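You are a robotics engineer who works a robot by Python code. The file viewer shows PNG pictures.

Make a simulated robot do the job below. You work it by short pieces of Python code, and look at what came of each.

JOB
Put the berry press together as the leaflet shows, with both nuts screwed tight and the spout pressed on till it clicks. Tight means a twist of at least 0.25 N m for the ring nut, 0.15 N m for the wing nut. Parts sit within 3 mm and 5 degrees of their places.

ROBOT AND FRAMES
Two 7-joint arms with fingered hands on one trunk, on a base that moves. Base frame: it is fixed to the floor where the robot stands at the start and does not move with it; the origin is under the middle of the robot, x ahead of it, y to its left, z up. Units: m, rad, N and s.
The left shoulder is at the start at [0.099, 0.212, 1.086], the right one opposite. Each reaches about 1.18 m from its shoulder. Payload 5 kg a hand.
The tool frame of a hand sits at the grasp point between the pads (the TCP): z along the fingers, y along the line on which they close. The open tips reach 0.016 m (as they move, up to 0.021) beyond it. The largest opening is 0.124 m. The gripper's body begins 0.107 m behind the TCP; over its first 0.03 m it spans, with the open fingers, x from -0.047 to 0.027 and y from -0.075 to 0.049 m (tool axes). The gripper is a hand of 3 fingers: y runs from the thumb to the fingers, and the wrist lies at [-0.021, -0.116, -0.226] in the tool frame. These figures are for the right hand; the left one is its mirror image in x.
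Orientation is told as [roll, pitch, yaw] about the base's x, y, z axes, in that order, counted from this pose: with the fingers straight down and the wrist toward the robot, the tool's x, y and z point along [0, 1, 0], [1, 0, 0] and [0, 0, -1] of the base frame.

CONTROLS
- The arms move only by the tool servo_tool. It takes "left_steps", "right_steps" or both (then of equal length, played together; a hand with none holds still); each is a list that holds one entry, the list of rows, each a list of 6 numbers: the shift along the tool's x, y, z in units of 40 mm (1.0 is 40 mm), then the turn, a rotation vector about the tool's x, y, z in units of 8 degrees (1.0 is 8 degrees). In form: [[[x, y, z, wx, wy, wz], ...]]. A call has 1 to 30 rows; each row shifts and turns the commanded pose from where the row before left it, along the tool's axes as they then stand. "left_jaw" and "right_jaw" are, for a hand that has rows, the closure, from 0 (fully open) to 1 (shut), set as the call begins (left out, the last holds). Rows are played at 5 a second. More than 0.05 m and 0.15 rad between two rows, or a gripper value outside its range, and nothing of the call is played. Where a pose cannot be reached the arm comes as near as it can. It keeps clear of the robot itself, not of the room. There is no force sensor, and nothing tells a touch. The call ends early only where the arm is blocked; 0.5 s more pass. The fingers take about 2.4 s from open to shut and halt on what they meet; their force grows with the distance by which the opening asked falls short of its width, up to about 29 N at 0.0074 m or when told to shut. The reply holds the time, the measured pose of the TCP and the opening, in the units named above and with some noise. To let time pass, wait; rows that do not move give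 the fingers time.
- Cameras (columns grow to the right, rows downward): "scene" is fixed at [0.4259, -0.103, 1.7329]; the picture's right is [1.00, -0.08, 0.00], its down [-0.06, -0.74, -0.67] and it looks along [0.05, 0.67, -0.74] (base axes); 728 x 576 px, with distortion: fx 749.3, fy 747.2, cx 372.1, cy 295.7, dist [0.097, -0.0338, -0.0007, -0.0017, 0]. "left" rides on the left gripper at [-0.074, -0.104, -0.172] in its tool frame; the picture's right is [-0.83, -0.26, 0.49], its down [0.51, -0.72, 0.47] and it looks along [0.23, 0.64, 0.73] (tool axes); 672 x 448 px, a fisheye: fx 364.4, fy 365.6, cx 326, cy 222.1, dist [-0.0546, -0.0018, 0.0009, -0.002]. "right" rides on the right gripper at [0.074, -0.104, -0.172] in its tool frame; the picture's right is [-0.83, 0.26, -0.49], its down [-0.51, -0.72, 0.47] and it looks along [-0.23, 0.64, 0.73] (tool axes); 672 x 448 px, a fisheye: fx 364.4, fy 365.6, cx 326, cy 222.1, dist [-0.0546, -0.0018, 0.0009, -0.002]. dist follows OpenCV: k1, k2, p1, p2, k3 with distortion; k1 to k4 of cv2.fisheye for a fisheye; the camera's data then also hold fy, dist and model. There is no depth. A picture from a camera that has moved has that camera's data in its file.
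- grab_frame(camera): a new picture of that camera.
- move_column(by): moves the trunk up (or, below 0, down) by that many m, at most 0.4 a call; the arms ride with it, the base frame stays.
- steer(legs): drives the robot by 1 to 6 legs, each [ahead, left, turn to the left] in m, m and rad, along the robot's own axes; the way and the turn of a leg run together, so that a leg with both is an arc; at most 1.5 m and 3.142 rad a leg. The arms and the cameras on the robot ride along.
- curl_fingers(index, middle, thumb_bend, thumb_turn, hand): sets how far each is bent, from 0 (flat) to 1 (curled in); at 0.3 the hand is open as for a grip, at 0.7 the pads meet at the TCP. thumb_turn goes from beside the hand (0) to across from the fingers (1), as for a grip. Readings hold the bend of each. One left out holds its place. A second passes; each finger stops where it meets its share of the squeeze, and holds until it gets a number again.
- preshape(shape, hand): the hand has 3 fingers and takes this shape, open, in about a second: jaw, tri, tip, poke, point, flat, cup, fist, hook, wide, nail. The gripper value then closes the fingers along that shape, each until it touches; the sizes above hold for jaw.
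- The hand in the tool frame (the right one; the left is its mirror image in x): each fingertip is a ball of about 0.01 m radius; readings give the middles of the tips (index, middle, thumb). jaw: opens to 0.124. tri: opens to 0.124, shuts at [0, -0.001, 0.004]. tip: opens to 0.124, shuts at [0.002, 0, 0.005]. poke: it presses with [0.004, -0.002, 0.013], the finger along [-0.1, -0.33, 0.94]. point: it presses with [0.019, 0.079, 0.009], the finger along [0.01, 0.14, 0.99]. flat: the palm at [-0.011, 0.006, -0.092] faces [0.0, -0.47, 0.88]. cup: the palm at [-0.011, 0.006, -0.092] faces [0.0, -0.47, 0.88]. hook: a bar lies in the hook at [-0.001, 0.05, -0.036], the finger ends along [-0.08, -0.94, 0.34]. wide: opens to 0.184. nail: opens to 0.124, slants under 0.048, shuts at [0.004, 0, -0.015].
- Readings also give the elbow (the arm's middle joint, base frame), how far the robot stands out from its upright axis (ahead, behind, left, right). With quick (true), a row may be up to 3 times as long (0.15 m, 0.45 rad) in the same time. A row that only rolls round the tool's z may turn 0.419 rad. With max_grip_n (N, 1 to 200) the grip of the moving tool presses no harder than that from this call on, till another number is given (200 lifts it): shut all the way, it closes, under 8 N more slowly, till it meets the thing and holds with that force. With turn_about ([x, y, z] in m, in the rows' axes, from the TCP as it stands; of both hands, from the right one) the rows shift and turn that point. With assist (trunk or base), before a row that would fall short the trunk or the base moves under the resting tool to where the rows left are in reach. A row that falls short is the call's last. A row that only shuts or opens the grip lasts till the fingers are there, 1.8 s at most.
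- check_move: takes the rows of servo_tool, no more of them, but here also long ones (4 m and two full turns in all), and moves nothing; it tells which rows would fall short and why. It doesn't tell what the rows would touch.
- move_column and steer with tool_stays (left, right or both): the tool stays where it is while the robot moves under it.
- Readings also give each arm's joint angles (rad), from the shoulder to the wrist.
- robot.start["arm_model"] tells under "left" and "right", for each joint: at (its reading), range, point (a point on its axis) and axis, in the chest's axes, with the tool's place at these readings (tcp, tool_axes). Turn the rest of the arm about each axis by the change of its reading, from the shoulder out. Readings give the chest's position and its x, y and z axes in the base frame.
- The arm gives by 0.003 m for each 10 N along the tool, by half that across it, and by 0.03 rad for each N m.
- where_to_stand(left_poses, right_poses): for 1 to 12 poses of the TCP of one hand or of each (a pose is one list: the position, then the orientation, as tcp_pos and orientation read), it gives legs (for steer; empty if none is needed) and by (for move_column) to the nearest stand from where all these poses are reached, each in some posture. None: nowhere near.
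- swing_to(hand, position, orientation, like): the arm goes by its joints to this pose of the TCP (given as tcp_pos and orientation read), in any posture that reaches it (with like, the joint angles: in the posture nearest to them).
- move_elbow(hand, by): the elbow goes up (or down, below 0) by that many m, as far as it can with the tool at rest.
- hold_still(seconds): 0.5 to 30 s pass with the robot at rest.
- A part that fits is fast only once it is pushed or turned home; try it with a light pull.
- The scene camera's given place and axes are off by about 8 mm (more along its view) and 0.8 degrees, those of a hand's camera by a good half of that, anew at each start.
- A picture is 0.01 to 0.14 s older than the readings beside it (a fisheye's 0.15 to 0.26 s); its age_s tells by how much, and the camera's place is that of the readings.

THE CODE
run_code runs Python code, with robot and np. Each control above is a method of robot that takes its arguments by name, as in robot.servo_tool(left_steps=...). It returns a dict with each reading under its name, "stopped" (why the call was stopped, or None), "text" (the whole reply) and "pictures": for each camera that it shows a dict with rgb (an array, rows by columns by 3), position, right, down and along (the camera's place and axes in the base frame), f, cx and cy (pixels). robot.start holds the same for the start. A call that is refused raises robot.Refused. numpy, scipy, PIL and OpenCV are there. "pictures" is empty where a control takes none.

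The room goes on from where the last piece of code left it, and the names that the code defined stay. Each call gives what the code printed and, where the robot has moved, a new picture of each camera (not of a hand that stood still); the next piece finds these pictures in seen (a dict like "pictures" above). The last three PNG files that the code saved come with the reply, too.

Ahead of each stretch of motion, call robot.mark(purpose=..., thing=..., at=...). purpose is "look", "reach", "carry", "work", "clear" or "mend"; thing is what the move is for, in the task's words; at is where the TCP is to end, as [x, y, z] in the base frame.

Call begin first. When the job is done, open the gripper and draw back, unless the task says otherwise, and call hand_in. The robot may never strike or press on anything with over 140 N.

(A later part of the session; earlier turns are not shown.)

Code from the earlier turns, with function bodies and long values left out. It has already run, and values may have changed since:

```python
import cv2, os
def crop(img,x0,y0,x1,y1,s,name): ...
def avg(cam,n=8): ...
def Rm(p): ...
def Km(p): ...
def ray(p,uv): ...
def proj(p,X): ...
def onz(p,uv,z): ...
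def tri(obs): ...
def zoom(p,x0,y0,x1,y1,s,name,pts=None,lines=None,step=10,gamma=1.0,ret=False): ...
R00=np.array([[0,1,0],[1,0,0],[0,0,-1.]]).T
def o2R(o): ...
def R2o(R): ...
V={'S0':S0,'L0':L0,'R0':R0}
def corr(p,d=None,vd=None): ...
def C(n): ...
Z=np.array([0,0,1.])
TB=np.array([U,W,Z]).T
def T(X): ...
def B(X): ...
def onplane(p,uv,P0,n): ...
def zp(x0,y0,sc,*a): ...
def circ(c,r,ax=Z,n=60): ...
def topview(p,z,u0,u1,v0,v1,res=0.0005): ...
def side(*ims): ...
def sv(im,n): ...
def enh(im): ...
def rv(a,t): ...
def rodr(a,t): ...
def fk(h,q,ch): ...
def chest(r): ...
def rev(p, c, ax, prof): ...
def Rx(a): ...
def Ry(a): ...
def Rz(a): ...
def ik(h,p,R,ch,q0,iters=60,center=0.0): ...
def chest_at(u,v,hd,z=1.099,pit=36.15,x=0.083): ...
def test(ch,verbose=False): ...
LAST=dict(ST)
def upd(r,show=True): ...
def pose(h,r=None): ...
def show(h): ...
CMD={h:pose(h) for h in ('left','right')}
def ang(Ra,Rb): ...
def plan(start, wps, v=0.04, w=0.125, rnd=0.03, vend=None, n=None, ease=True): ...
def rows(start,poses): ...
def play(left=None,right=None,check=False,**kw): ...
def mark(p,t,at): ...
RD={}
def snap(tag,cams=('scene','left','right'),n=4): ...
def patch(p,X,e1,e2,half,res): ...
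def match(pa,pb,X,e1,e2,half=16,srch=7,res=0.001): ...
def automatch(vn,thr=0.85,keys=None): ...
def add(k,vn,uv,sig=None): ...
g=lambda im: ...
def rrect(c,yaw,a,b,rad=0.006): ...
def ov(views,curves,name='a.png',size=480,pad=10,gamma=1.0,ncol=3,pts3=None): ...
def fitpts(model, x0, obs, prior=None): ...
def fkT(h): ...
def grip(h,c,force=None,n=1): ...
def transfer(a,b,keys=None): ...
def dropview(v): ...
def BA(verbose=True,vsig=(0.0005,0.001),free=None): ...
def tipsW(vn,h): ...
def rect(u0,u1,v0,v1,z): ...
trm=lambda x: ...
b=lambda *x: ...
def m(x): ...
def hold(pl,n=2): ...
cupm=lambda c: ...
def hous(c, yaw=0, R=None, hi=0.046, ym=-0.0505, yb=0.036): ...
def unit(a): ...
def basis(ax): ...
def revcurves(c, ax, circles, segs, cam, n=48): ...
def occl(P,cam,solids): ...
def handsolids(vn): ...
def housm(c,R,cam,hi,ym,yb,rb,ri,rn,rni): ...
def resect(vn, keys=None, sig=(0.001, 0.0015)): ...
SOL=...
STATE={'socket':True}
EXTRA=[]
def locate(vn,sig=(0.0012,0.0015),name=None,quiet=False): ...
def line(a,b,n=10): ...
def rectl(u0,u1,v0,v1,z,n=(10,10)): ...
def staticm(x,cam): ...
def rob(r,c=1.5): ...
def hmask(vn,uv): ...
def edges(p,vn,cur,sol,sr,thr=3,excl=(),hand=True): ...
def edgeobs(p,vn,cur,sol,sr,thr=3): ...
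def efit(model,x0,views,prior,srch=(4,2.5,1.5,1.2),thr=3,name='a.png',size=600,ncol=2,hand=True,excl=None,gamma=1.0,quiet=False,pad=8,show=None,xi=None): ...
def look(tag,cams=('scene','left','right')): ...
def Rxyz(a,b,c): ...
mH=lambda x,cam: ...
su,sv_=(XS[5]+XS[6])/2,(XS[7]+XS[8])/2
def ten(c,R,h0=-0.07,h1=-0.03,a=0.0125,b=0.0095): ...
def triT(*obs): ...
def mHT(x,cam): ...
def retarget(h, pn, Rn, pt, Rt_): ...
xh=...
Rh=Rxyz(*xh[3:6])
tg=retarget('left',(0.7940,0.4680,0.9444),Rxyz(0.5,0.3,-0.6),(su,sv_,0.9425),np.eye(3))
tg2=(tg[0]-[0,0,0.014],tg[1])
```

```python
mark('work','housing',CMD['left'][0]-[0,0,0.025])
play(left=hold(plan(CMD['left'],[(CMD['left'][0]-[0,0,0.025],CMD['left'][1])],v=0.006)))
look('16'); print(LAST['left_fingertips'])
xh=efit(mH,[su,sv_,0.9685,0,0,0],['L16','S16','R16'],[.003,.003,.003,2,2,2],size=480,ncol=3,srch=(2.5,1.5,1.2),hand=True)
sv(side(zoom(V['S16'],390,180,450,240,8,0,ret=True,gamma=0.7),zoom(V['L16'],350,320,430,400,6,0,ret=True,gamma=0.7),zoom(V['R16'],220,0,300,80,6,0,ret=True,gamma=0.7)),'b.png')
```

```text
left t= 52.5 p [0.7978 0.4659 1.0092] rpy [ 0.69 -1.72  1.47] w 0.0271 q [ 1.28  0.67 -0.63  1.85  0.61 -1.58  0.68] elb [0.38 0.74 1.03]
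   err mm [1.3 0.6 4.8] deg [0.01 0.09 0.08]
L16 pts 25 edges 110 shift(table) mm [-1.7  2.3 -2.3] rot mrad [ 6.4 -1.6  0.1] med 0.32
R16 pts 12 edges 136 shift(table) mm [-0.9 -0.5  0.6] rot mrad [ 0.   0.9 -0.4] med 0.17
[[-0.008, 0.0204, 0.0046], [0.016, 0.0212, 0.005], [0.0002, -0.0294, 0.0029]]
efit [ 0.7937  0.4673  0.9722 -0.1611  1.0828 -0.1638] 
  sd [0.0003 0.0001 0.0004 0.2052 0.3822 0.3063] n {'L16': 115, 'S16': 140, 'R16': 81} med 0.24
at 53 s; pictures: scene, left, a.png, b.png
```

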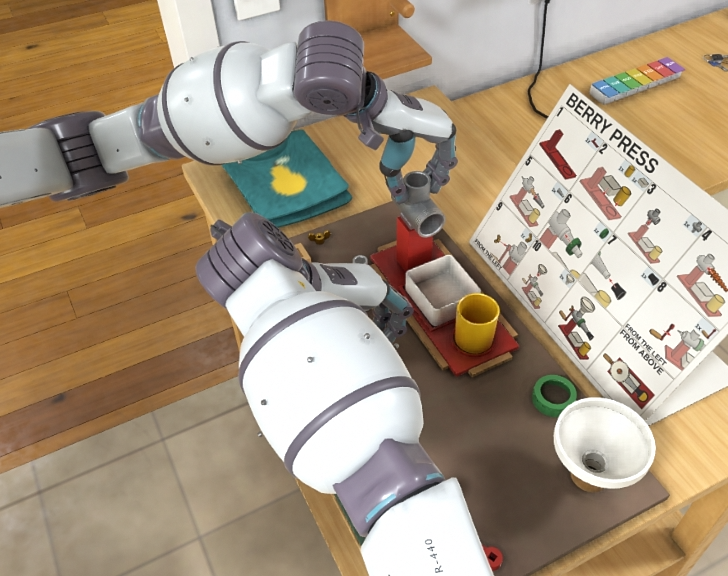

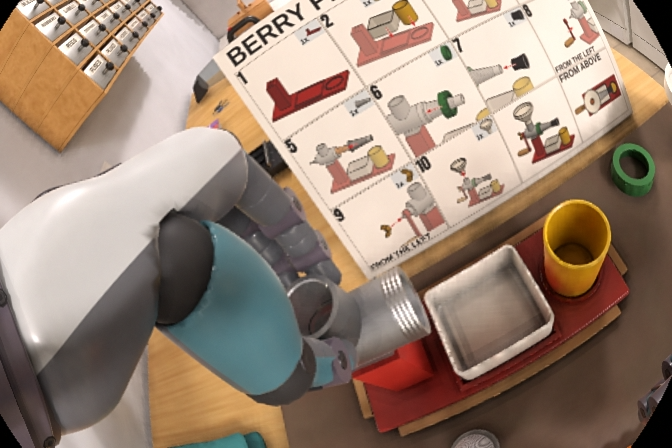

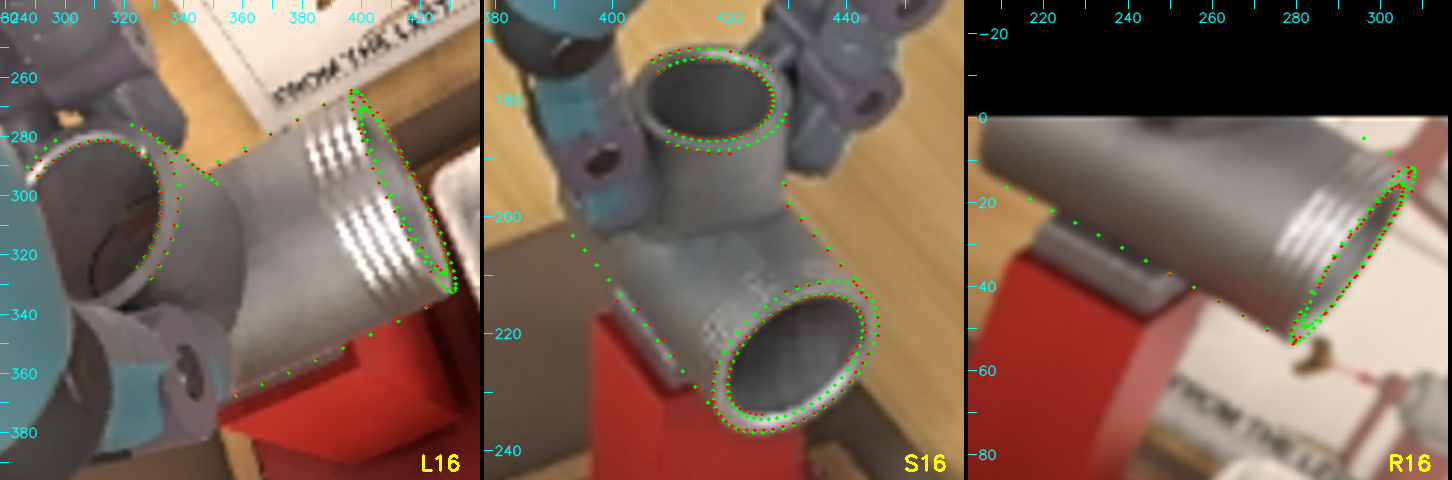

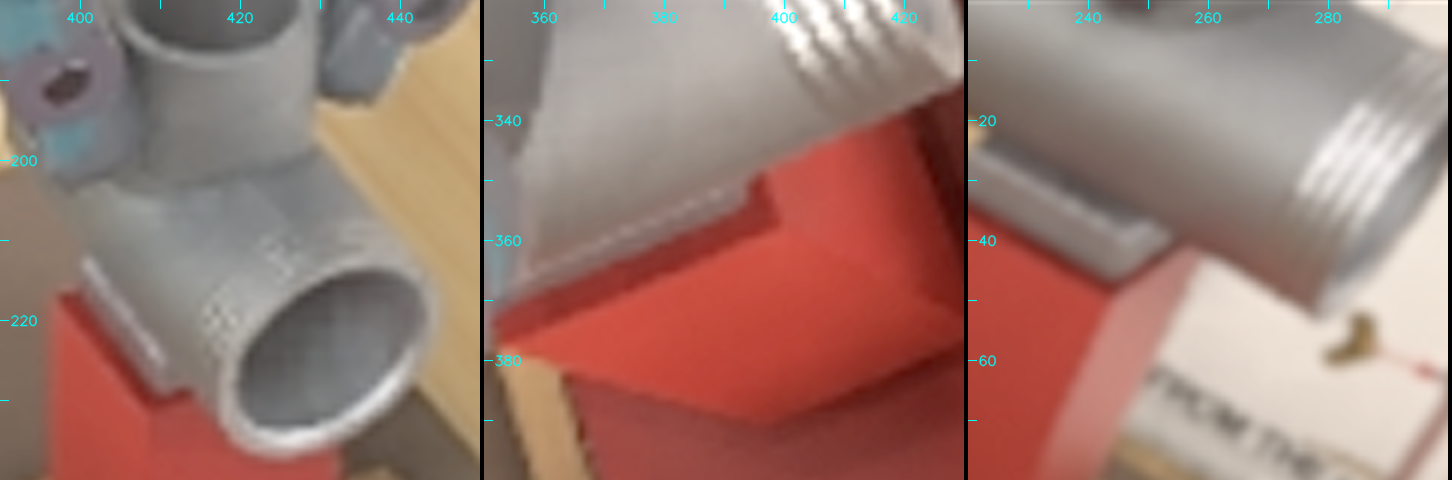

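```python
def campose(h,p,R):
    # predicted picture geometry of a hand camera for a TCP pose (table frame)
    ref='L3' if h=='left' else 'R6'; c=C(ref); p0,R0_=pose(h,RD[ref]); q=dict(c); dR=TB@R@R0_.T@TB.T
    q['position']=B(p)+dR@(c['position']-B(p0))
    for k in ('right','down','along'): q[k]=dR@c[k]
    return q
obsL=(np.array((0.735,0.615,0.965)),Rz(-12)@Ry(-28)@R00)
q=campose('left',*obsL); print(T(q['position']).round(3),proj(q,B([[0.7947,0.419,0.972],[0.7947,0.28,0.972],[0.7947,0.54,0.972],[0.688,0.6,0.84]])).round())
def armpts(h,p,R,q0=None):
    ch=(T(LAST['chest position']),TB.T@np.array(LAST['chest axes']).T)
    qq,e,J=ik(h,np.array(p),R,ch,LAST[h+'_joint angles'] if q0 is None else q0); d=unit(J[5]-J[3])
    print(h,'q',qq.round(2),'err',round(e,4),'elbow',J[3].round(2),'ball',(J[5]-0.16*d).round(2),'wrist',J[5].round(2)); return qq
armpts('left',*obsL)
mark('clear','housing',obsL[0])
CMDp=CMD['left'][0]
play(left=[(CMDp+[0,0,0.004],CMD['left'][1])],left_jaw=0.5); play(left=[CMD['left']]*2)
```

```text
[0.558 0.577 1.072] [[503. 112.]
 [583.  50.]
 [387. 199.]
 [453. 440.]]
left q [ 0.66  1.14 -0.32  2.04  0.62 -0.66  0.6 ] err 0.0 elbow [0.15 0.89 1.07] ball [0.4  0.75 1.09] wrist [0.54 0.68 1.11]
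left t= 53.2 p [0.7979 0.466  1.0087] rpy [ 0.74 -1.66  1.41] w 0.0308 q [ 1.28  0.68 -0.63  1.86  0.62 -1.58  0.68] elb [0.38 0.74 1.03]
   err mm [1.4 0.7 0.3] deg [0.07 0.14 0.03]
left t= 54.0 p [0.7979 0.4649 1.0074] rpy [ 0.74 -1.72  1.18] w 0.0618 q [ 1.28  0.68 -0.64  1.86  0.62 -1.58  0.68] elb [0.38 0.74 1.03]
   err mm [ 1.4 -0.4 -1. ] deg [ 0.07  0.09 -0.2 ]
at 54 s; pictures: scene, left
```

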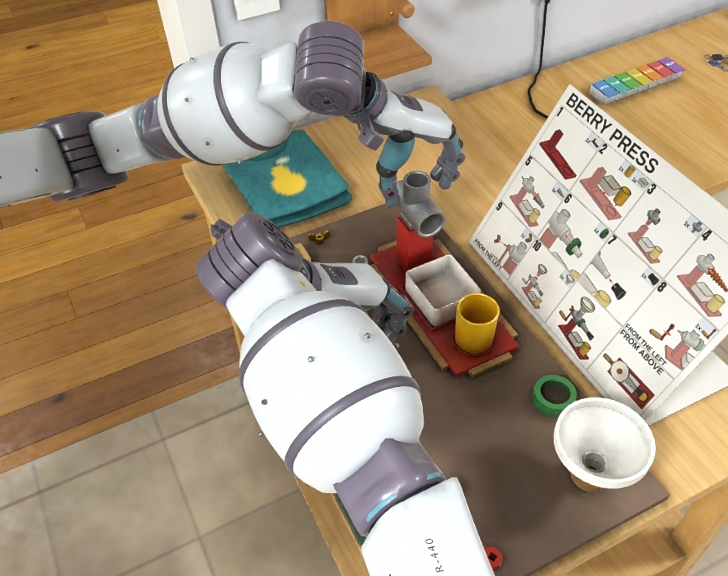

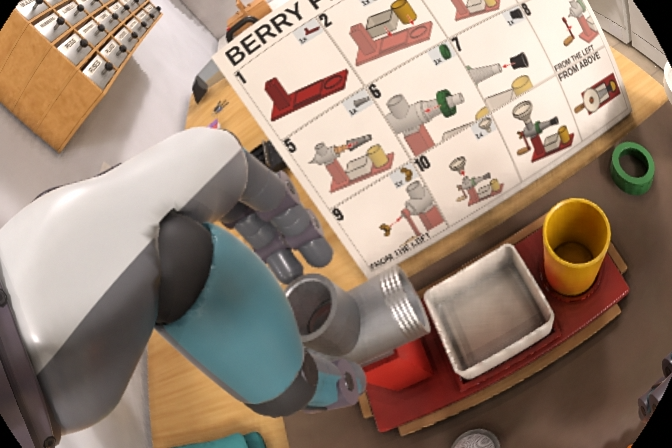

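```python
obsL=(np.array((0.735,0.605,0.965)),Rz(-14)@Ry(-28)@R00)
play(left=hold(plan(CMD['left'],[((0.797,0.475,1.04),R00),((0.785,0.57,1.03),Rz(-5)@Ry(-10)@R00),obsL],v=0.035,rnd=0.03)))
SOL['hous']=(np.array([su,0.419,0.972]),np.array([0,1.,0]),[(0,0.0245),(0.085,0.0245),(0.0851,0.012),(0.094,0.012)]); SOL['neck']=(np.array([su,sv_,0.972]),Z,[(0,0.02),(0.0475,0.02)])
look('17')
def mH2(x,cam):
    R=Rxyz(*x[3:6]); c=x[:3]; hi,ym,yb,rb,ri,rn,rni,ys,rs=x[6:]
    cur,sol=housm(c,R,cam,hi,ym,yb,rb,ri,rn,rni)
    cur+=revcurves(c,R[:,1],[(yb,rb-0.0003),(ys,rs)],[],cam); sol.append((c,R[:,1],[(yb-0.001,rs),(ys,rs)]))
    return cur,sol
xh=efit(mH2,[su,sv_,0.972,0,0,0,0.0475,-0.0484,0.036,0.024,0.0195,0.020,0.016,0.046,0.011],['L17','S17','R17'],[.002,.002,.002,1,1,1,.001,.001,.002,.0005,.0005,0,0,.003,.002],size=700,ncol=2,srch=(2.5,1.5,1.2))
```

```text
left t= 56.2 p [0.7355 0.6039 0.9643] rpy [ -0.34 -27.85 -13.66] w 0.0617 q [ 0.64  1.08 -0.26  2.04  0.68 -0.69  0.49] elb [0.15 0.88 1.04]
   err mm [ 0.5 -1.1 -0.7] deg [-0.26  0.22  0.18]
L17 pts 24 edges 119 shift(table) mm [0.2 0.7 1.4] rot mrad [ 2.2 -3.3  1.6] med 0.34
R17 pts 12 edges 135 shift(table) mm [-1.1 -0.4  0.8] rot mrad [ 0.   0.7 -0.2] med 0.18
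efit [ 0.7948  0.4673  0.9718 -0.0258  0.1559 -0.7893  0.0487 -0.0483  0.0371  0.0235  0.0197  0.02    0.016   0.0447  0.0122] 
  sd [0.0002 0.0002 0.0002 0.1882 0.3222 0.2554 0.0002 0.0002 0.0002 0.0001 0.0003 0.0003 0.0003] n {'L17': 208, 'S17': 220, 'R17': 92} med 0.27
at 56 s; pictures: scene, left, a.png
```

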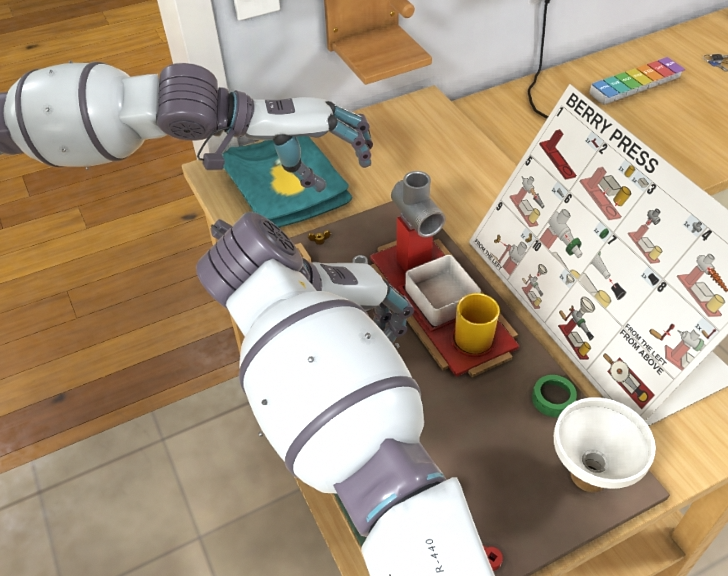

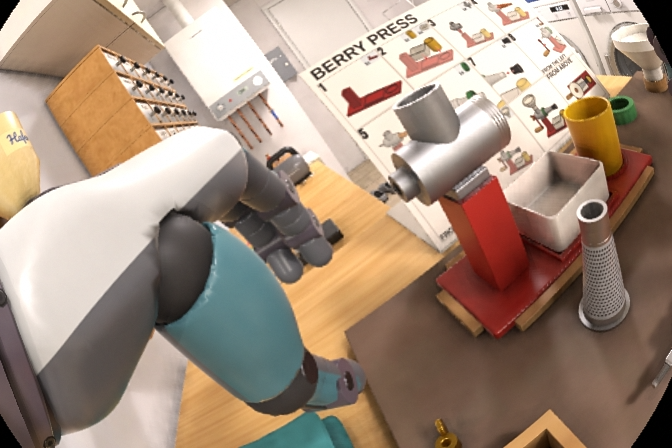

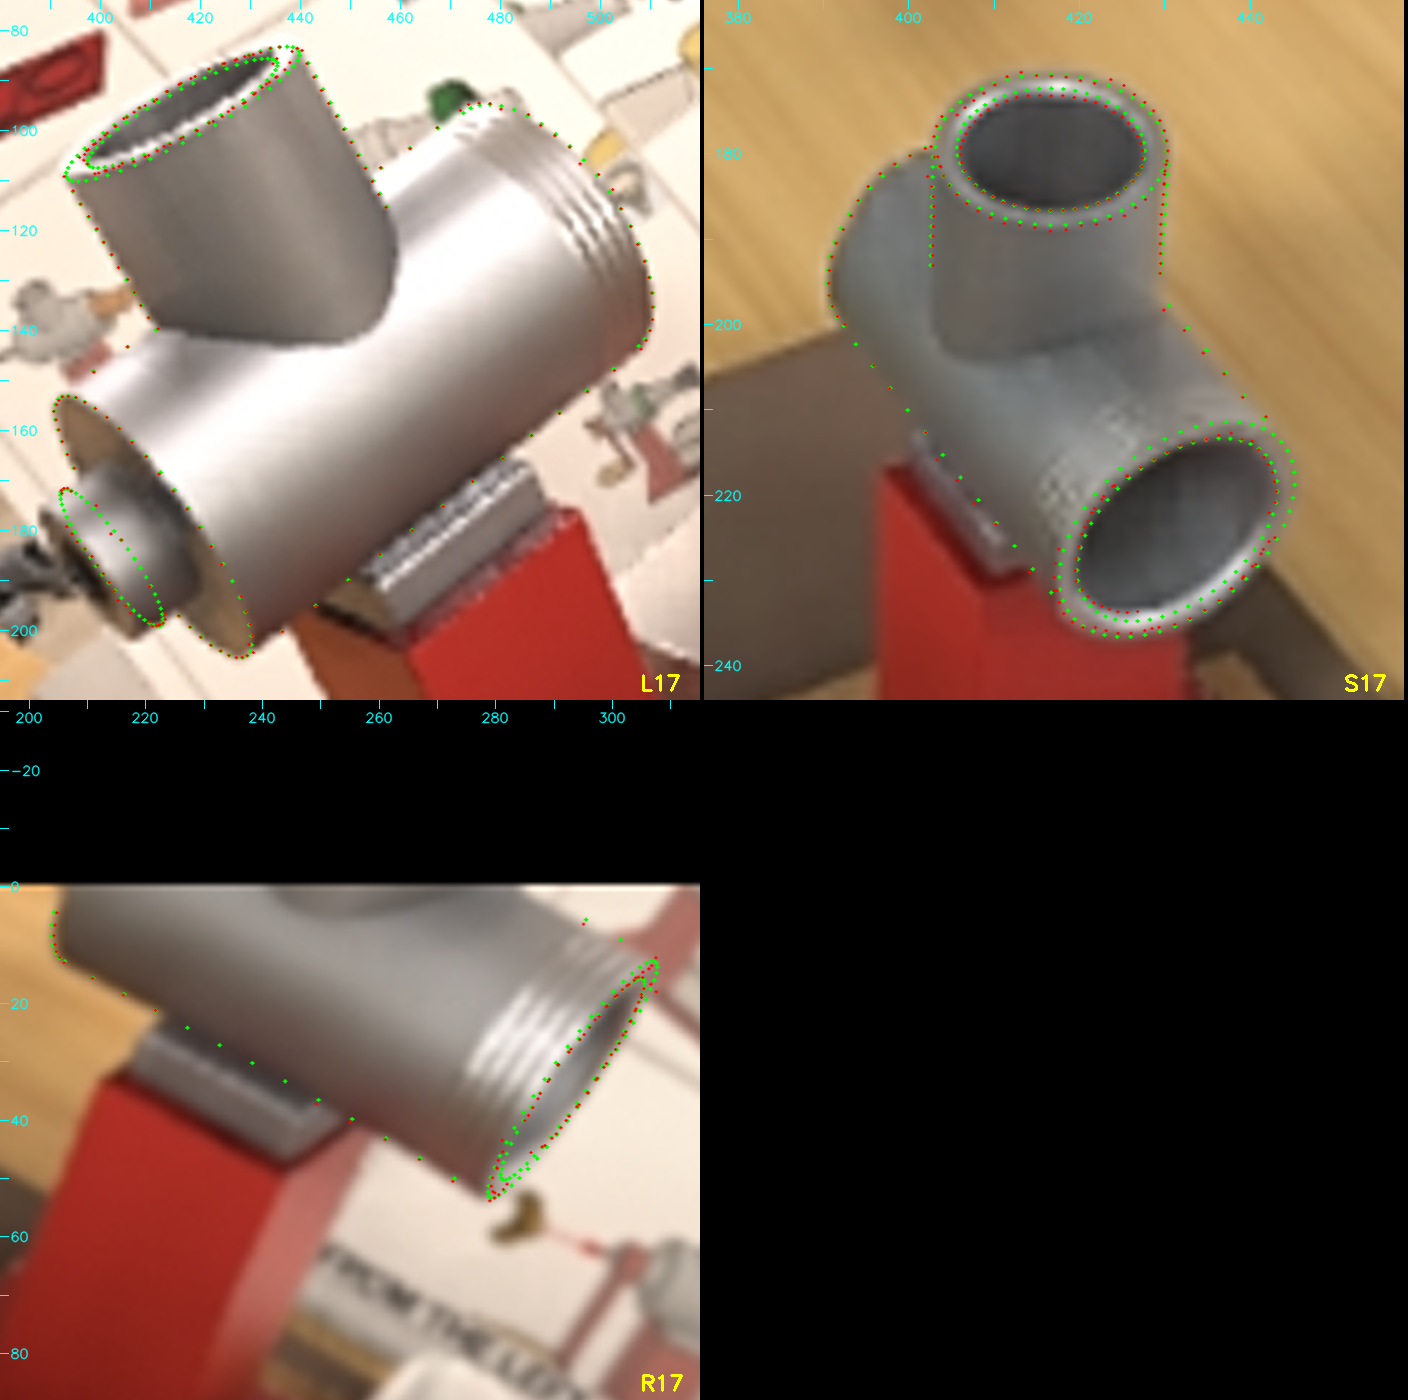

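```python
XH=xh.copy(); XH[13]=0.049; XH[14]=0.0115
EXTRA[:]=[lambda cam: mH2(XH,cam)]
def axdir(yaw,pit): return Rz(yaw)@Rx(pit)@np.array([0,1.,0])
def augm(c,ax,cam,rc=0.019,tc=0.005,rs=0.0055,hs=0.023,hq=0.033,he=0.048,rt=0.003,L=0.153,re=0.009):
    cur=revcurves(c,ax,[(0,rc),(-L,re)],[(0.002,rs,hs,rs),(hq,rt,he,rt),(-tc,rc,0,rc)],cam)+revcurves(c,ax,[(he,rt*0.8)],[],cam,n=16)
    sol=[(np.array(c),ax,[(-L,re*0.9),(-0.075,0.014),(-0.02,0.014),(-tc,0.014),(-tc+1e-4,rc),(0,rc),(1e-4,rs),(hs,rs),(hq,rs*0.8),(hq+1e-4,rt),(he,rt)])]
    return cur,sol
mA=lambda x,cam: augm(x[:3],axdir(x[3],x[4]),cam,*x[5:])
xa=efit(mA,[0.5985,0.4275,0.8545,0,0,0.019,0.005,0.0055,0.023,0.033,0.048,0.003,0.153,0.009],['R17','L12','R9','S0','L0','L3'],[.002,.002,.002,1,1,.001,0,.001,0,0,.002,.0005,.002,.001],size=700,ncol=2,srch=(2.5,1.5,1.2),show=['R17','L12','R9','L3'])
```

```text
efit [ 0.5999  0.4248  0.8532 -0.4752 -0.6924  0.0179  0.005   0.0053  0.023   0.033   0.0503  0.0025  0.1502  0.0081] 
  sd [0.0001 0.0001 0.0004 0.0831 0.1882 0.0001 0.0001 0.0003 0.0001 0.0002 0.0002] n {'R17': 79, 'L12': 104, 'R9': 62, 'S0': 135, 'L0': 105, 'L3': 135} med 0.3
at 56 s; pictures: a.png
```

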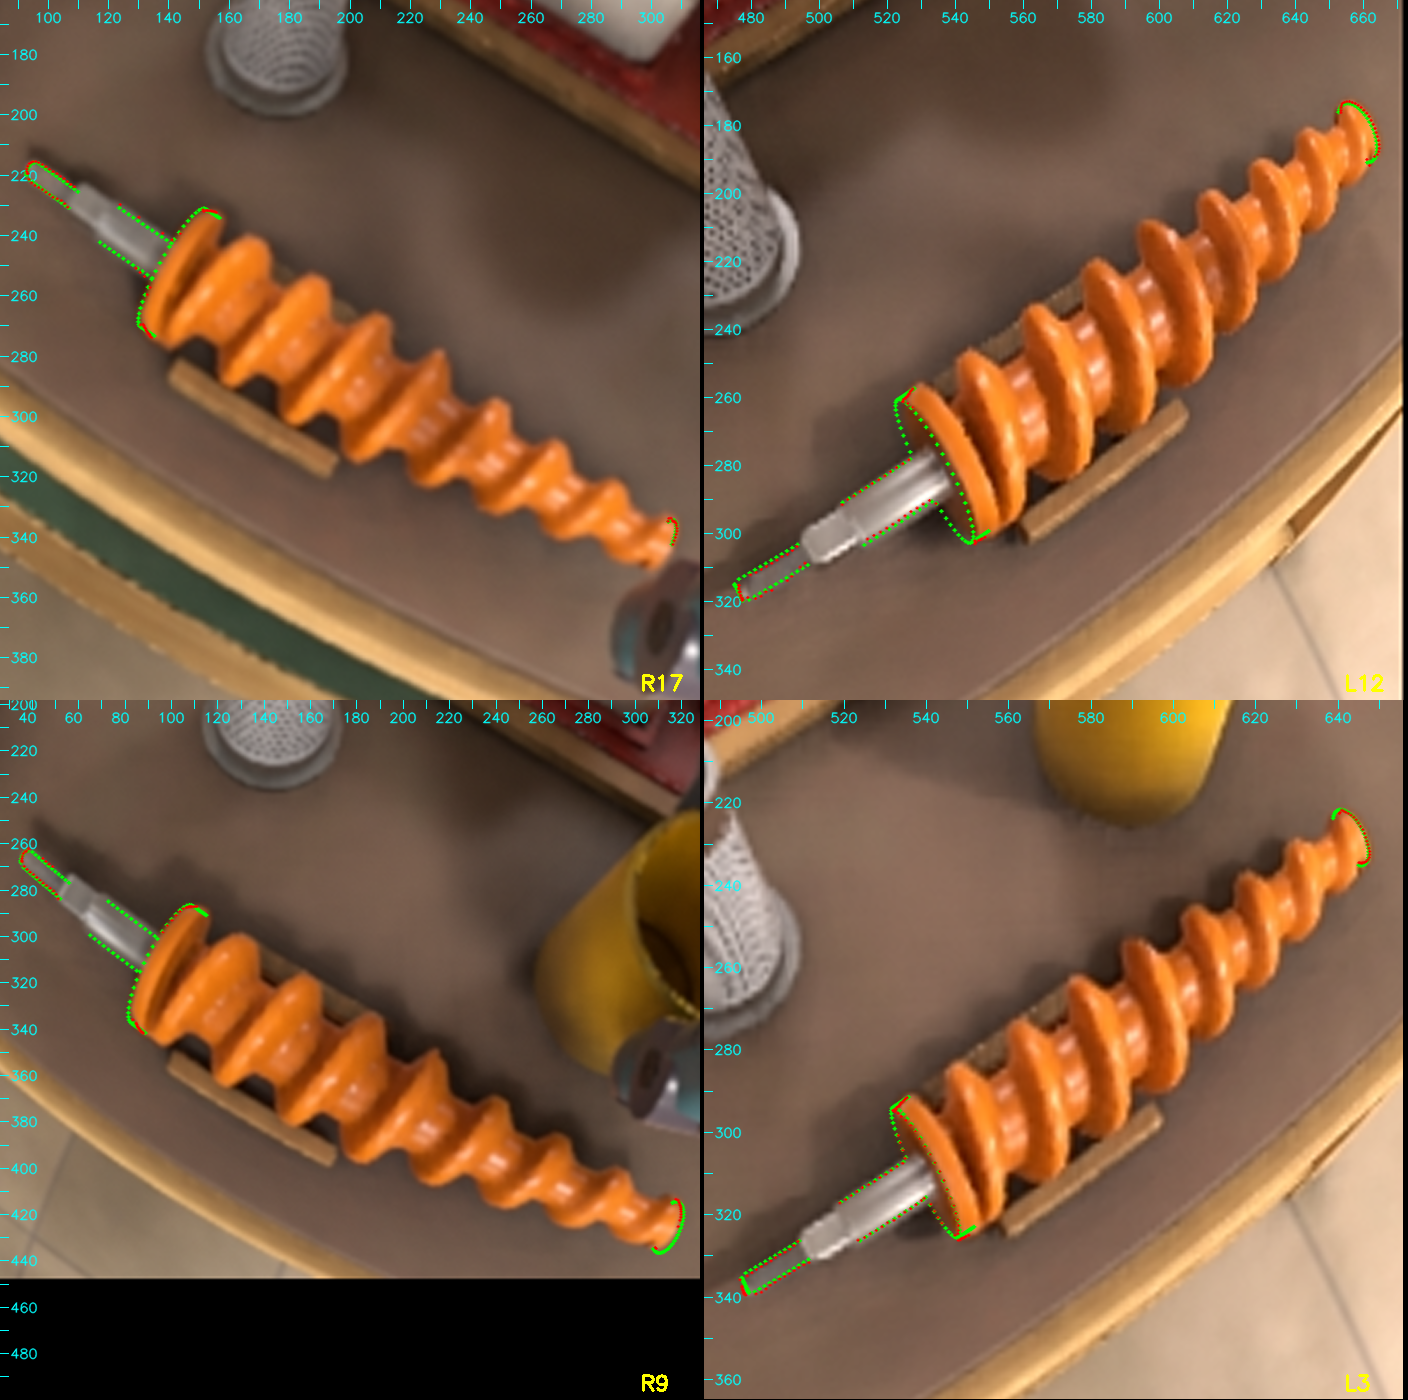

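```python
AP=[0.0179,0.005,0.0053,0.024,0.034,0.0503,0.0025,0.1502,0.0081]
mA=lambda x,cam: augm(x[:3],axdir(x[3],x[4]),cam,*AP)
mark('reach','auger',(0.6005,0.311,0.858))
play(right=hold(plan(CMD['right'],[((0.6005,0.311,0.90),R00),((0.6005,0.311,0.8575),R00)],v=0.02)),right_jaw=0.58)
look('18',('right',))
xa=efit(mA,[0.5999,0.4248,0.8532,-0.5,-0.5],['R18'],[.002,.002,.0003,1,.2],size=700,srch=(3,1.5,1.2))
```

```text
right t= 57.9 p [0.5994 0.3105 0.857 ] rpy [ 0.06 -0.11  0.15] w 0.051 q [ 1.58  0.47 -1.55  2.09  0.51 -1.62  1.58] elb [ 0.46 -0.15  1.08]
   err mm [-1.1 -0.5 -0.5] deg [ 0.06 -0.11  0.15]
R18 pts 10 edges 90 shift(table) mm [ 1.1 -1.1 -0.6] rot mrad [ 1.4  1.  -0.1] med 0.26
efit [ 0.6002  0.4239  0.8533 -1.0092 -0.4082] 
  sd [0.0002 0.0002 0.0003 0.3418 0.1936] n {'R18': 77} med 0.39
at 58 s; pictures: scene, right, a.png
```

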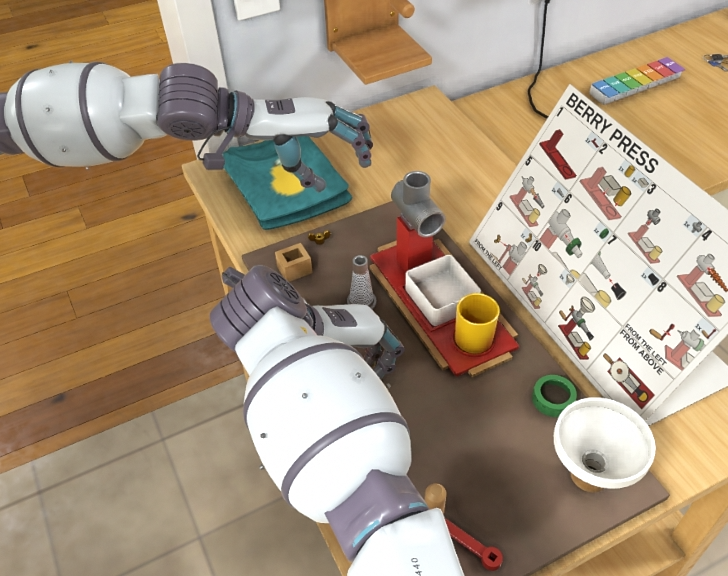

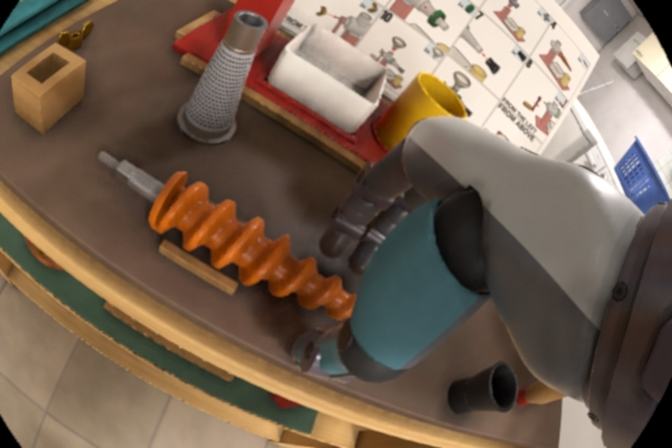

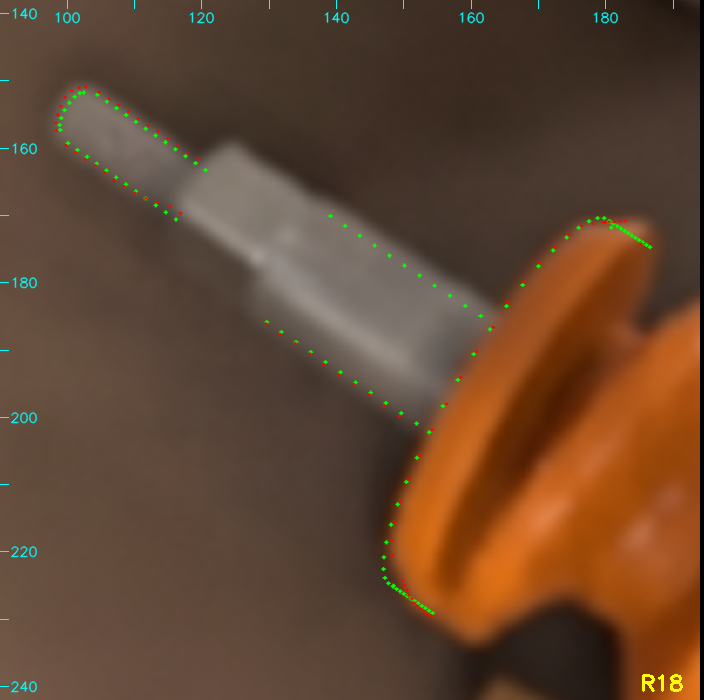

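```python
grip('right',1.0,200)
mark('carry','auger',(0.7965,0.243,0.977))
play(right=hold(plan(CMD['right'],[((0.6005,0.311,0.895),R00),((0.63,0.26,0.975),R00),((0.7965,0.243,0.977),R00)],v=[0.012,0.03,0.03],rnd=0.025)))
look('19'); print(LAST['right_fingertips'])
xa=efit(mA,[0.7947,0.357,0.970,0,-2],['R19','L19'],[.004,.003,.005,3,3],size=700,srch=(7,4,2,1.2))
```

```text
right t= 59.8 p [0.5995 0.3103 0.8566] rpy [ 0.06 -0.11  0.15] w 0.0196 q [ 1.58  0.47 -1.55  2.09  0.51 -1.61  1.58] elb [ 0.47 -0.15  1.08]
   err mm [-1.  -0.7 -0.9] deg [ 0.06 -0.11  0.15]
   tips [[0.0084, 0.0206, 0.0053], [-0.0155, 0.0156, 0.0051], [-0.0003, -0.0238, 0.0029]] bend [0.63, 0.66, 0.62, 1.0] fk err [-0.6  0.3  0.1]
right t= 63.0 p [0.7971 0.2455 0.9771] rpy [-0.06  0.    0.15] w 0.0158 q [ 1.76  0.52 -1.38  1.74  0.77 -1.43  1.2 ] elb [ 0.48 -0.17  1.16]
   err mm [0.6 2.5 0.1] deg [-0.06 -0.    0.15]
L19 pts 16 edges 335 shift(table) mm [ 0.8 -0.1 -0.1] rot mrad [ 2.  -4.1  2.1] med 0.42
R19 pts 16 edges 246 shift(table) mm [ 1.4  0.9 -0.8] rot mrad [-3.8 -1.6 -0.7] med 0.43
[[0.0091, 0.0184, 0.005], [-0.0155, 0.0152, 0.0038], [-0.0004, -0.0205, 0.0036]]
efit [ 0.7957  0.3575  0.9697  0.4538 -0.0908] 
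  sd [0.0002 0.0002 0.0002 0.4106 0.4544] n {'R19': 67, 'L19': 94} med 0.32
at 63 s; pictures: scene, right, a.png
```

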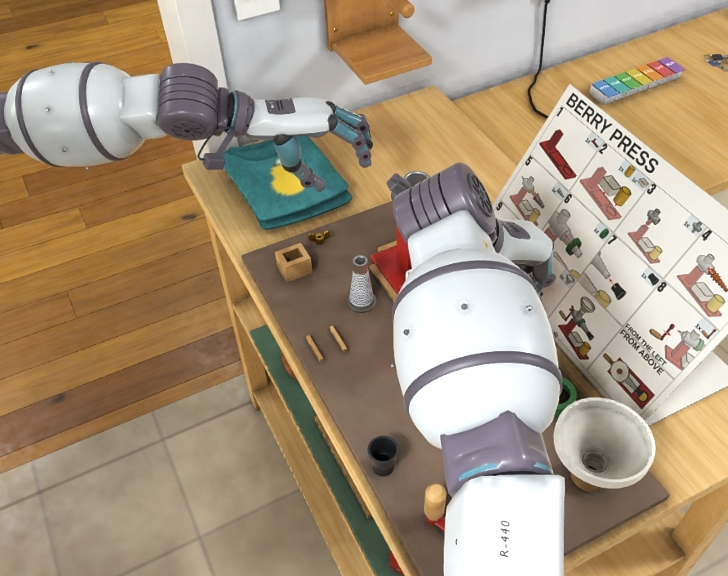

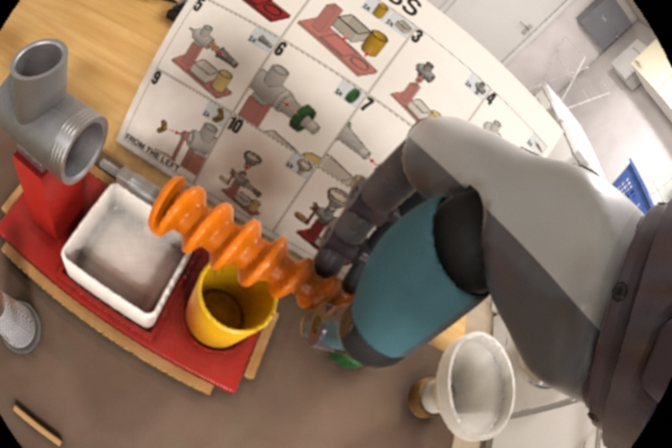

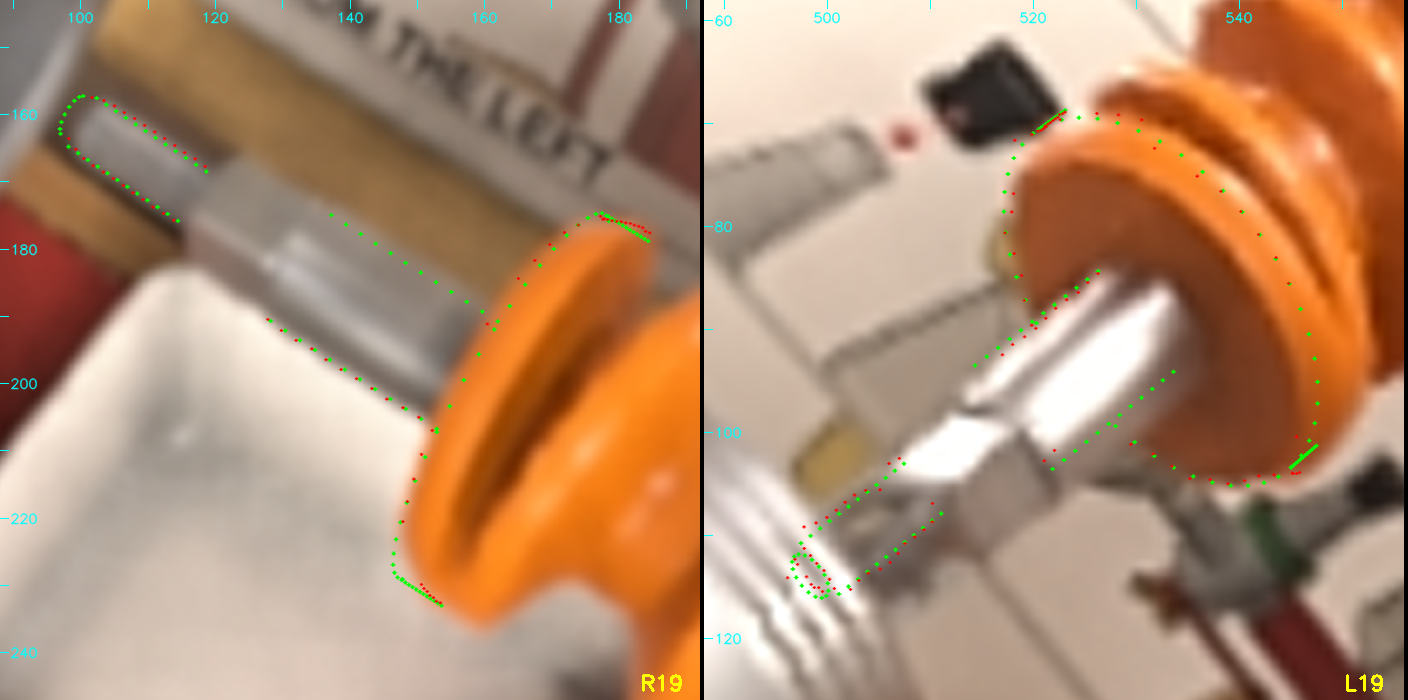

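```python
def mA2(x,cam):
    ax=axdir(x[3],x[4]); cur,sol=augm(x[:3],ax,cam,*AP); cur+=revcurves(x[:3],ax,[(-0.004,AP[0])],[],cam); return cur,sol+[SOL['hous']]
xa=efit(mA2,[0.7957,0.3575,0.968,0.4,-1.5],['R19','L19'],[.004,.003,.005,3,3],size=600,srch=(2,1.5,1.2),excl={'L19':[(490,100,512,122)]},name='b.png')
def showm(views,models,box=None,name='a.png',size=700,gamma=1.0,pad=8,ncol=2):
    ims=[]
    for v in views:
        p=C(v); cam=T(p['position']); cur=[];sol=[]
        for m_ in models: a,b=m_(cam); cur+=a; sol+=b
        P=np.vstack(cur); uv=proj(p,B(P)); H_,W_=p['rgb'].shape[:2]; ok=~occl(P,cam,sol)&(uv[:,0]>0)&(uv[:,1]>0)&(uv[:,0]<W_)&(uv[:,1]<H_); uv=uv[ok]
        if not len(uv): continue
        lo=uv.min(0)-pad; hi=uv.max(0)+pad
        if box and v in box: lo,hi=np.array(box[v][:2]),np.array(box[v][2:])
        c=((lo+hi)/2).astype(int); hw=int(np.ceil(max(hi-lo)/2)); sc=size/(2*hw)
        im=zoom(V[v],c[0]-hw,c[1]-hw,c[0]+hw,c[1]+hw,sc,0,ret=True,gamma=gamma); im=np.pad(im,((0,size-im.shape[0]),(0,size-im.shape[1]),(0,0)))
        for u in uv: cv2.circle(im,tuple(((u-c+hw)*sc*16).round().astype(int)),20,(0,255,0),-1,cv2.LINE_AA,4)
        cv2.putText(im,v,(size-60,size-10),0,0.7,(255,255,0),2); ims.append(im)
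    while len(ims)>ncol and len(ims)%ncol: ims.append(np.zeros_like(ims[0]))
    sv(np.vstack([side(*ims[i:i+ncol]) for i in range(0,len(ims),ncol)]),name)
def env(c,ax,cam): return revcurves(c,ax,[],[(-0.07,0.018,0,0.018),(-0.15,0.0081,-0.07,0.018)],cam),[]
showm(['R19','L19'],[lambda cam:mH2(XH,cam),lambda cam:mA2(xa,cam),lambda cam:env(xa[:3],axdir(xa[3],xa[4]),cam)])
```

```text
efit [ 0.7964  0.3569  0.9682  0.0438 -4.8255] 
  sd [0.0002 0.0002 0.0002 0.3778 0.5466] n {'R19': 103, 'L19': 102} med 0.37
at 63 s; pictures: b.png, a.png
```

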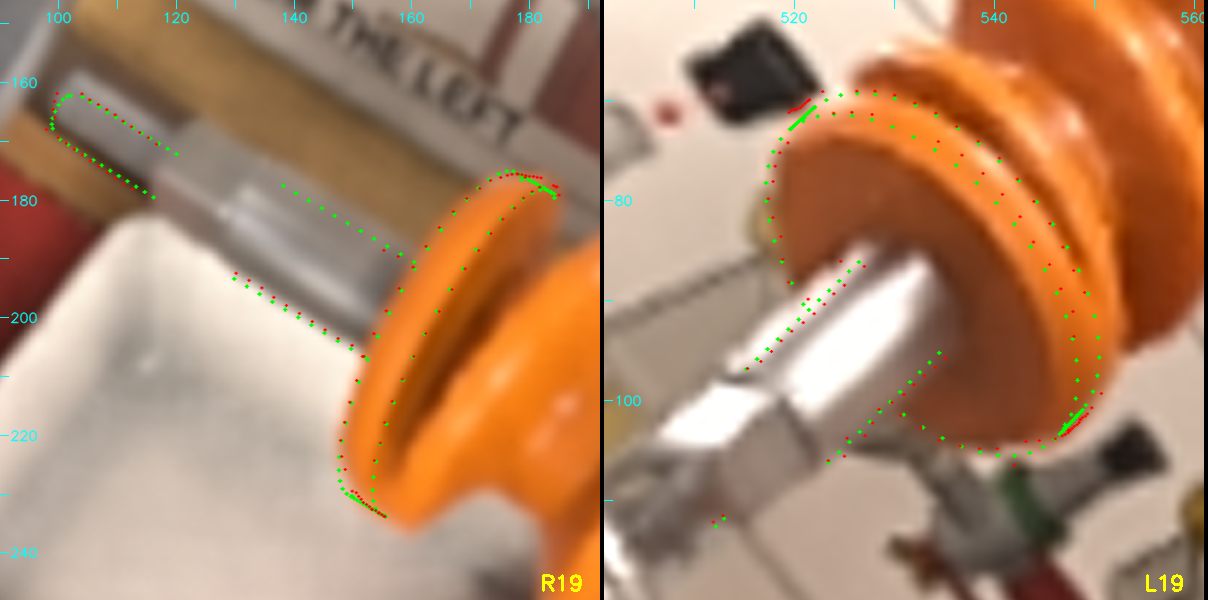

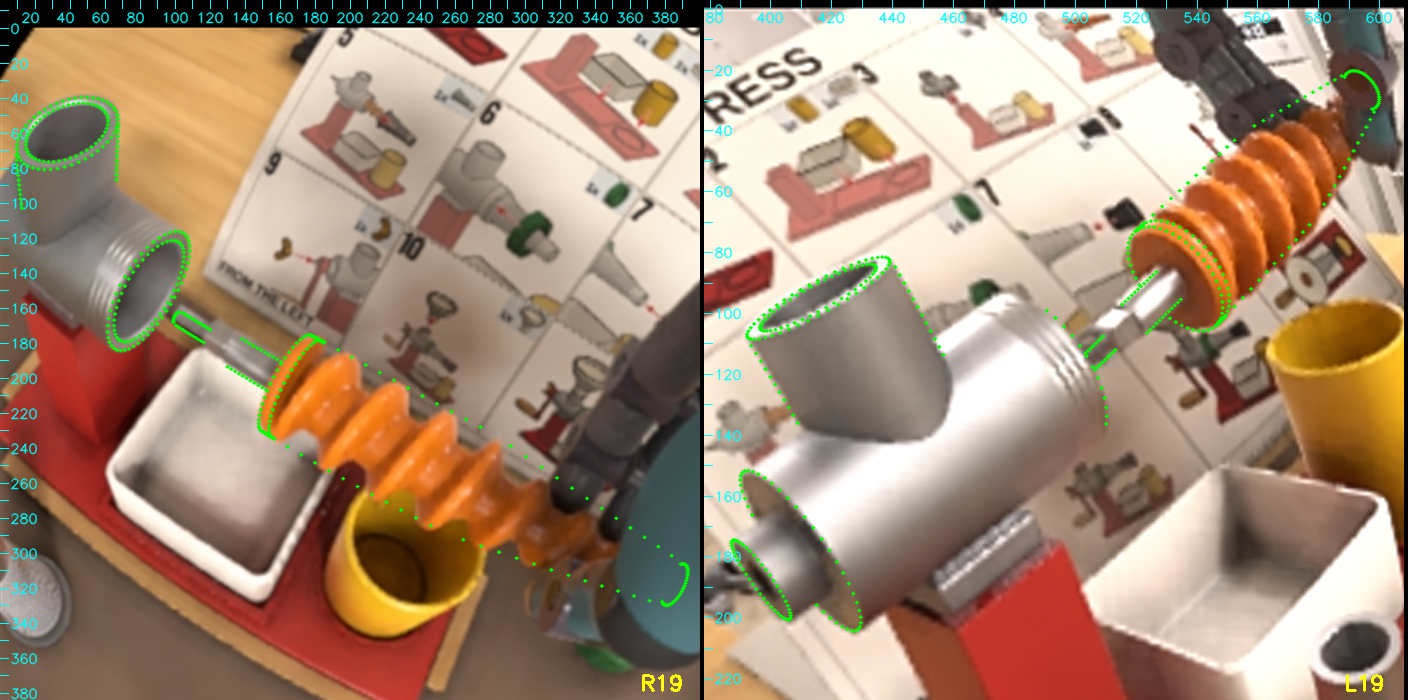

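```python
def orange(im):
    f=im.astype(float)+1; g=f[...,1]/f[...,0]; b=f[...,2]/f[...,0]
    return ((g>0.28)&(g<0.64)&(b<0.36)&(f[...,0]>70))
def radial(vn,c,ax,uv):
    # for picture points: place along the axis and signed miss distance of their rays
    p=C(vn); d=ray(p,uv)@TB; o=T(p['position']); n=np.cross(d,ax); n/=np.linalg.norm(n,axis=1,keepdims=True); dist=(o-c)@n.T
    w=o-c; b=d@ax; h=((w@ax)-b*(d@w))/(1-b*b); return h,dist
def teeth(vn,c,ax,hr=(-0.10,0.002)):
    m_=cv2.morphologyEx(orange(V[vn]['rgb']).astype(np.uint8),cv2.MORPH_OPEN,np.ones((2,2)))
    big=cv2.resize(cv2.GaussianBlur(orange(V[vn]['rgb']).astype(np.float32),(0,0),0.7),None,fx=4,fy=4,interpolation=cv2.INTER_LINEAR)>0.5
    cs,_=cv2.findContours(big.astype(np.uint8),cv2.RETR_EXTERNAL,cv2.CHAIN_APPROX_NONE); uv=(np.vstack([q[:,0] for q in cs if len(q)>200])+0.5)/4-0.5
    h,d=radial(vn,c,ax,uv); ok=(h>hr[0])&(h<hr[1])&(np.abs(d)<0.024); uv,h,d=uv[ok],h[ok],d[ok]; out=[]
    for sg in (1,-1):
        for i in np.where(sg*d>0.008)[0]:
            nb=(np.abs(h-h[i])<0.007)&(sg*d>0)
            if sg*d[i]>=(sg*d[nb]).max(): out.append((uv[i],h[i],d[i]))
    return out
for vn,c,ax in [('R17',np.array([0.5999,0.4248,0.8532]),axdir(-.47,-.69)),('L12',np.array([0.5999,0.4248,0.8532]),axdir(-.47,-.69)),('R19',np.array([0.7957,0.3575,0.9685]),axdir(0.4,-1.5)),('L19',np.array([0.7957,0.3575,0.9685]),axdir(0.4,-1.5))]:
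    print(vn,sorted([(round(h*1000),round(d*1000,1)) for u,h,d in teeth(vn,c,ax,(-0.12,0.002))],key=lambda t:(t[1]>0,-t[0])))
a=lambda *x:(np.array(x,float).reshape(-1,2)-[80,114])/6.73+[100,160]
b=lambda *x:(np.array(x,float).reshape(-1,2)-[827,226])/10.3+[500,80]
def mAp(vn):
    cam=T(C(vn)['position'])
    def f(x):
        ax=axdir(x[3],x[4]); s1=revcurves(x[:3],ax,[],[(-0.01,0.0053,0.04,0.0053)],cam); s2=revcurves(x[:3],ax,[],[(0.02,0.0025,0.06,0.0025)],cam)
        return {vn+'c':circ(x[:3],0.0179,ax),vn+'s':np.vstack([s1[0],s1[1][::-1]]),vn+'t':np.vstack([s2[0],s2[1][::-1]])}
    return f
fr,fl=mAp('R19'),mAp('L19')
def mm(x):
    return {**fr(x),**fl(x)}
xa=fitpts(mm,[0.7957,0.3575,0.9685,0.4,-1.5],[('L19','L19c',b((1100,153),(1200,188),(1270,275),(1298,380),(1012,215),(1020,290),(1200,478),(1150,455))),('L19','L19s',b((985,385),(1080,290))),
  ('R19','R19t',a((130,115),(190,157),(100,170),(160,210))),('R19','R19s',a((370,238),(450,288),(300,340),(400,405))),('R19','R19c',a((545,252),(470,345),(410,470),(398,530)))],prior=[.004,.003,.005,1.5,1.5])
for vn in ('R19','L19'): print(vn,sorted([(round(h*1000),round(d*1000,1)) for u,h,d in teeth(vn,xa[:3],axdir(xa[3],xa[4]),(-0.12,0.002))],key=lambda t:(t[1]>0,-t[0])))
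print('axis at grip',(xa[:3]-0.113*axdir(xa[3],xa[4])).round(4))
showm(['R19','L19'],[lambda cam:mA2(xa,cam),lambda cam:env(xa[:3],axdir(xa[3],xa[4]),cam)])
```

```text
R17 [(-6, np.float64(-19.3)), (-27, np.float64(-19.8)), (-46, np.float64(-19.9)), (-65, np.float64(-18.9)), (-84, np.float64(-15.5)), (-102, np.float64(-13.1)), (-120, np.float64(-10.6)), (-5, np.float64(19.0)), (-18, np.float64(19.0)), (-36, np.float64(18.9)), (-55, np.float64(18.9)), (-74, np.float64(17.4)), (-94, np.float64(14.2)), (-112, np.float64(12.3))]
L12 [(-12, np.float64(-21.3)), (-30, np.float64(-20.2)), (-51, np.float64(-20.3)), (-69, np.float64(-18.9)), (-85, np.float64(-16.1)), (-103, np.float64(-13.6)), (-120, np.float64(-10.6)), (-6, np.float64(17.7)), (-20, np.float64(18.4)), (-38, np.float64(18.9)), (-56, np.float64(18.6)), (-75, np.float64(18.1)), (-94, np.float64(14.0)), (-112, np.float64(12.2))]
R19 [(-7, np.float64(-17.1)), (-32, np.float64(-24.0)), (-39, np.float64(-23.9)), (-60, np.float64(-24.0)), (-85, np.float64(-23.9)), (-101, np.float64(-13.3)), (-4, np.float64(18.6)), (-16, np.float64(18.5)), (-35, np.float64(18.5)), (-53, np.float64(18.2)), (-72, np.float64(17.7)), (-82, np.float64(24.0)), (-111, np.float64(12.1))]
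L19 [(-3, np.float64(-17.5)), (-24, np.float64(-17.6)), (-43, np.float64(-18.4)), (-63, np.float64(-16.9)), (-101, np.float64(-11.4)), (0, np.float64(16.5)), (-12, np.float64(17.5)), (-31, np.float64(17.7)), (-50, np.float64(18.6)), (-71, np.float64(18.6)), (-109, np.float64(13.9))]
fit [ 0.7966  0.3574  0.9683 -1.3596 -3.2323] sd [0.0002 0.0002 0.0002 0.3971 0.6249] rms 0.54
R19 [(-7, np.float64(-17.7)), (-37, np.float64(-24.0)), (-55, np.float64(-24.0)), (-67, np.float64(-23.9)), (-85, np.float64(-23.9)), (-100, np.float64(-12.7)), (-4, np.float64(18.0)), (-16, np.float64(18.0)), (-35, np.float64(18.1)), (-53, np.float64(18.0)), (-72, np.float64(17.6)), (-83, np.float64(24.0)), (-109, np.float64(12.4))]
L19 [(-3, np.float64(-17.8)), (-23, np.float64(-18.2)), (-42, np.float64(-19.2)), (-61, np.float64(-17.9)), (-97, np.float64(-12.9)), (-1, np.float64(16.3)), (-13, np.float64(17.1)), (-31, np.float64(17.0)), (-49, np.float64(17.6)), (-70, np.float64(17.2)), (-105, np.float64(11.9))]
axis at grip [0.794  0.2446 0.9747]
at 63 s; pictures: a.png
```

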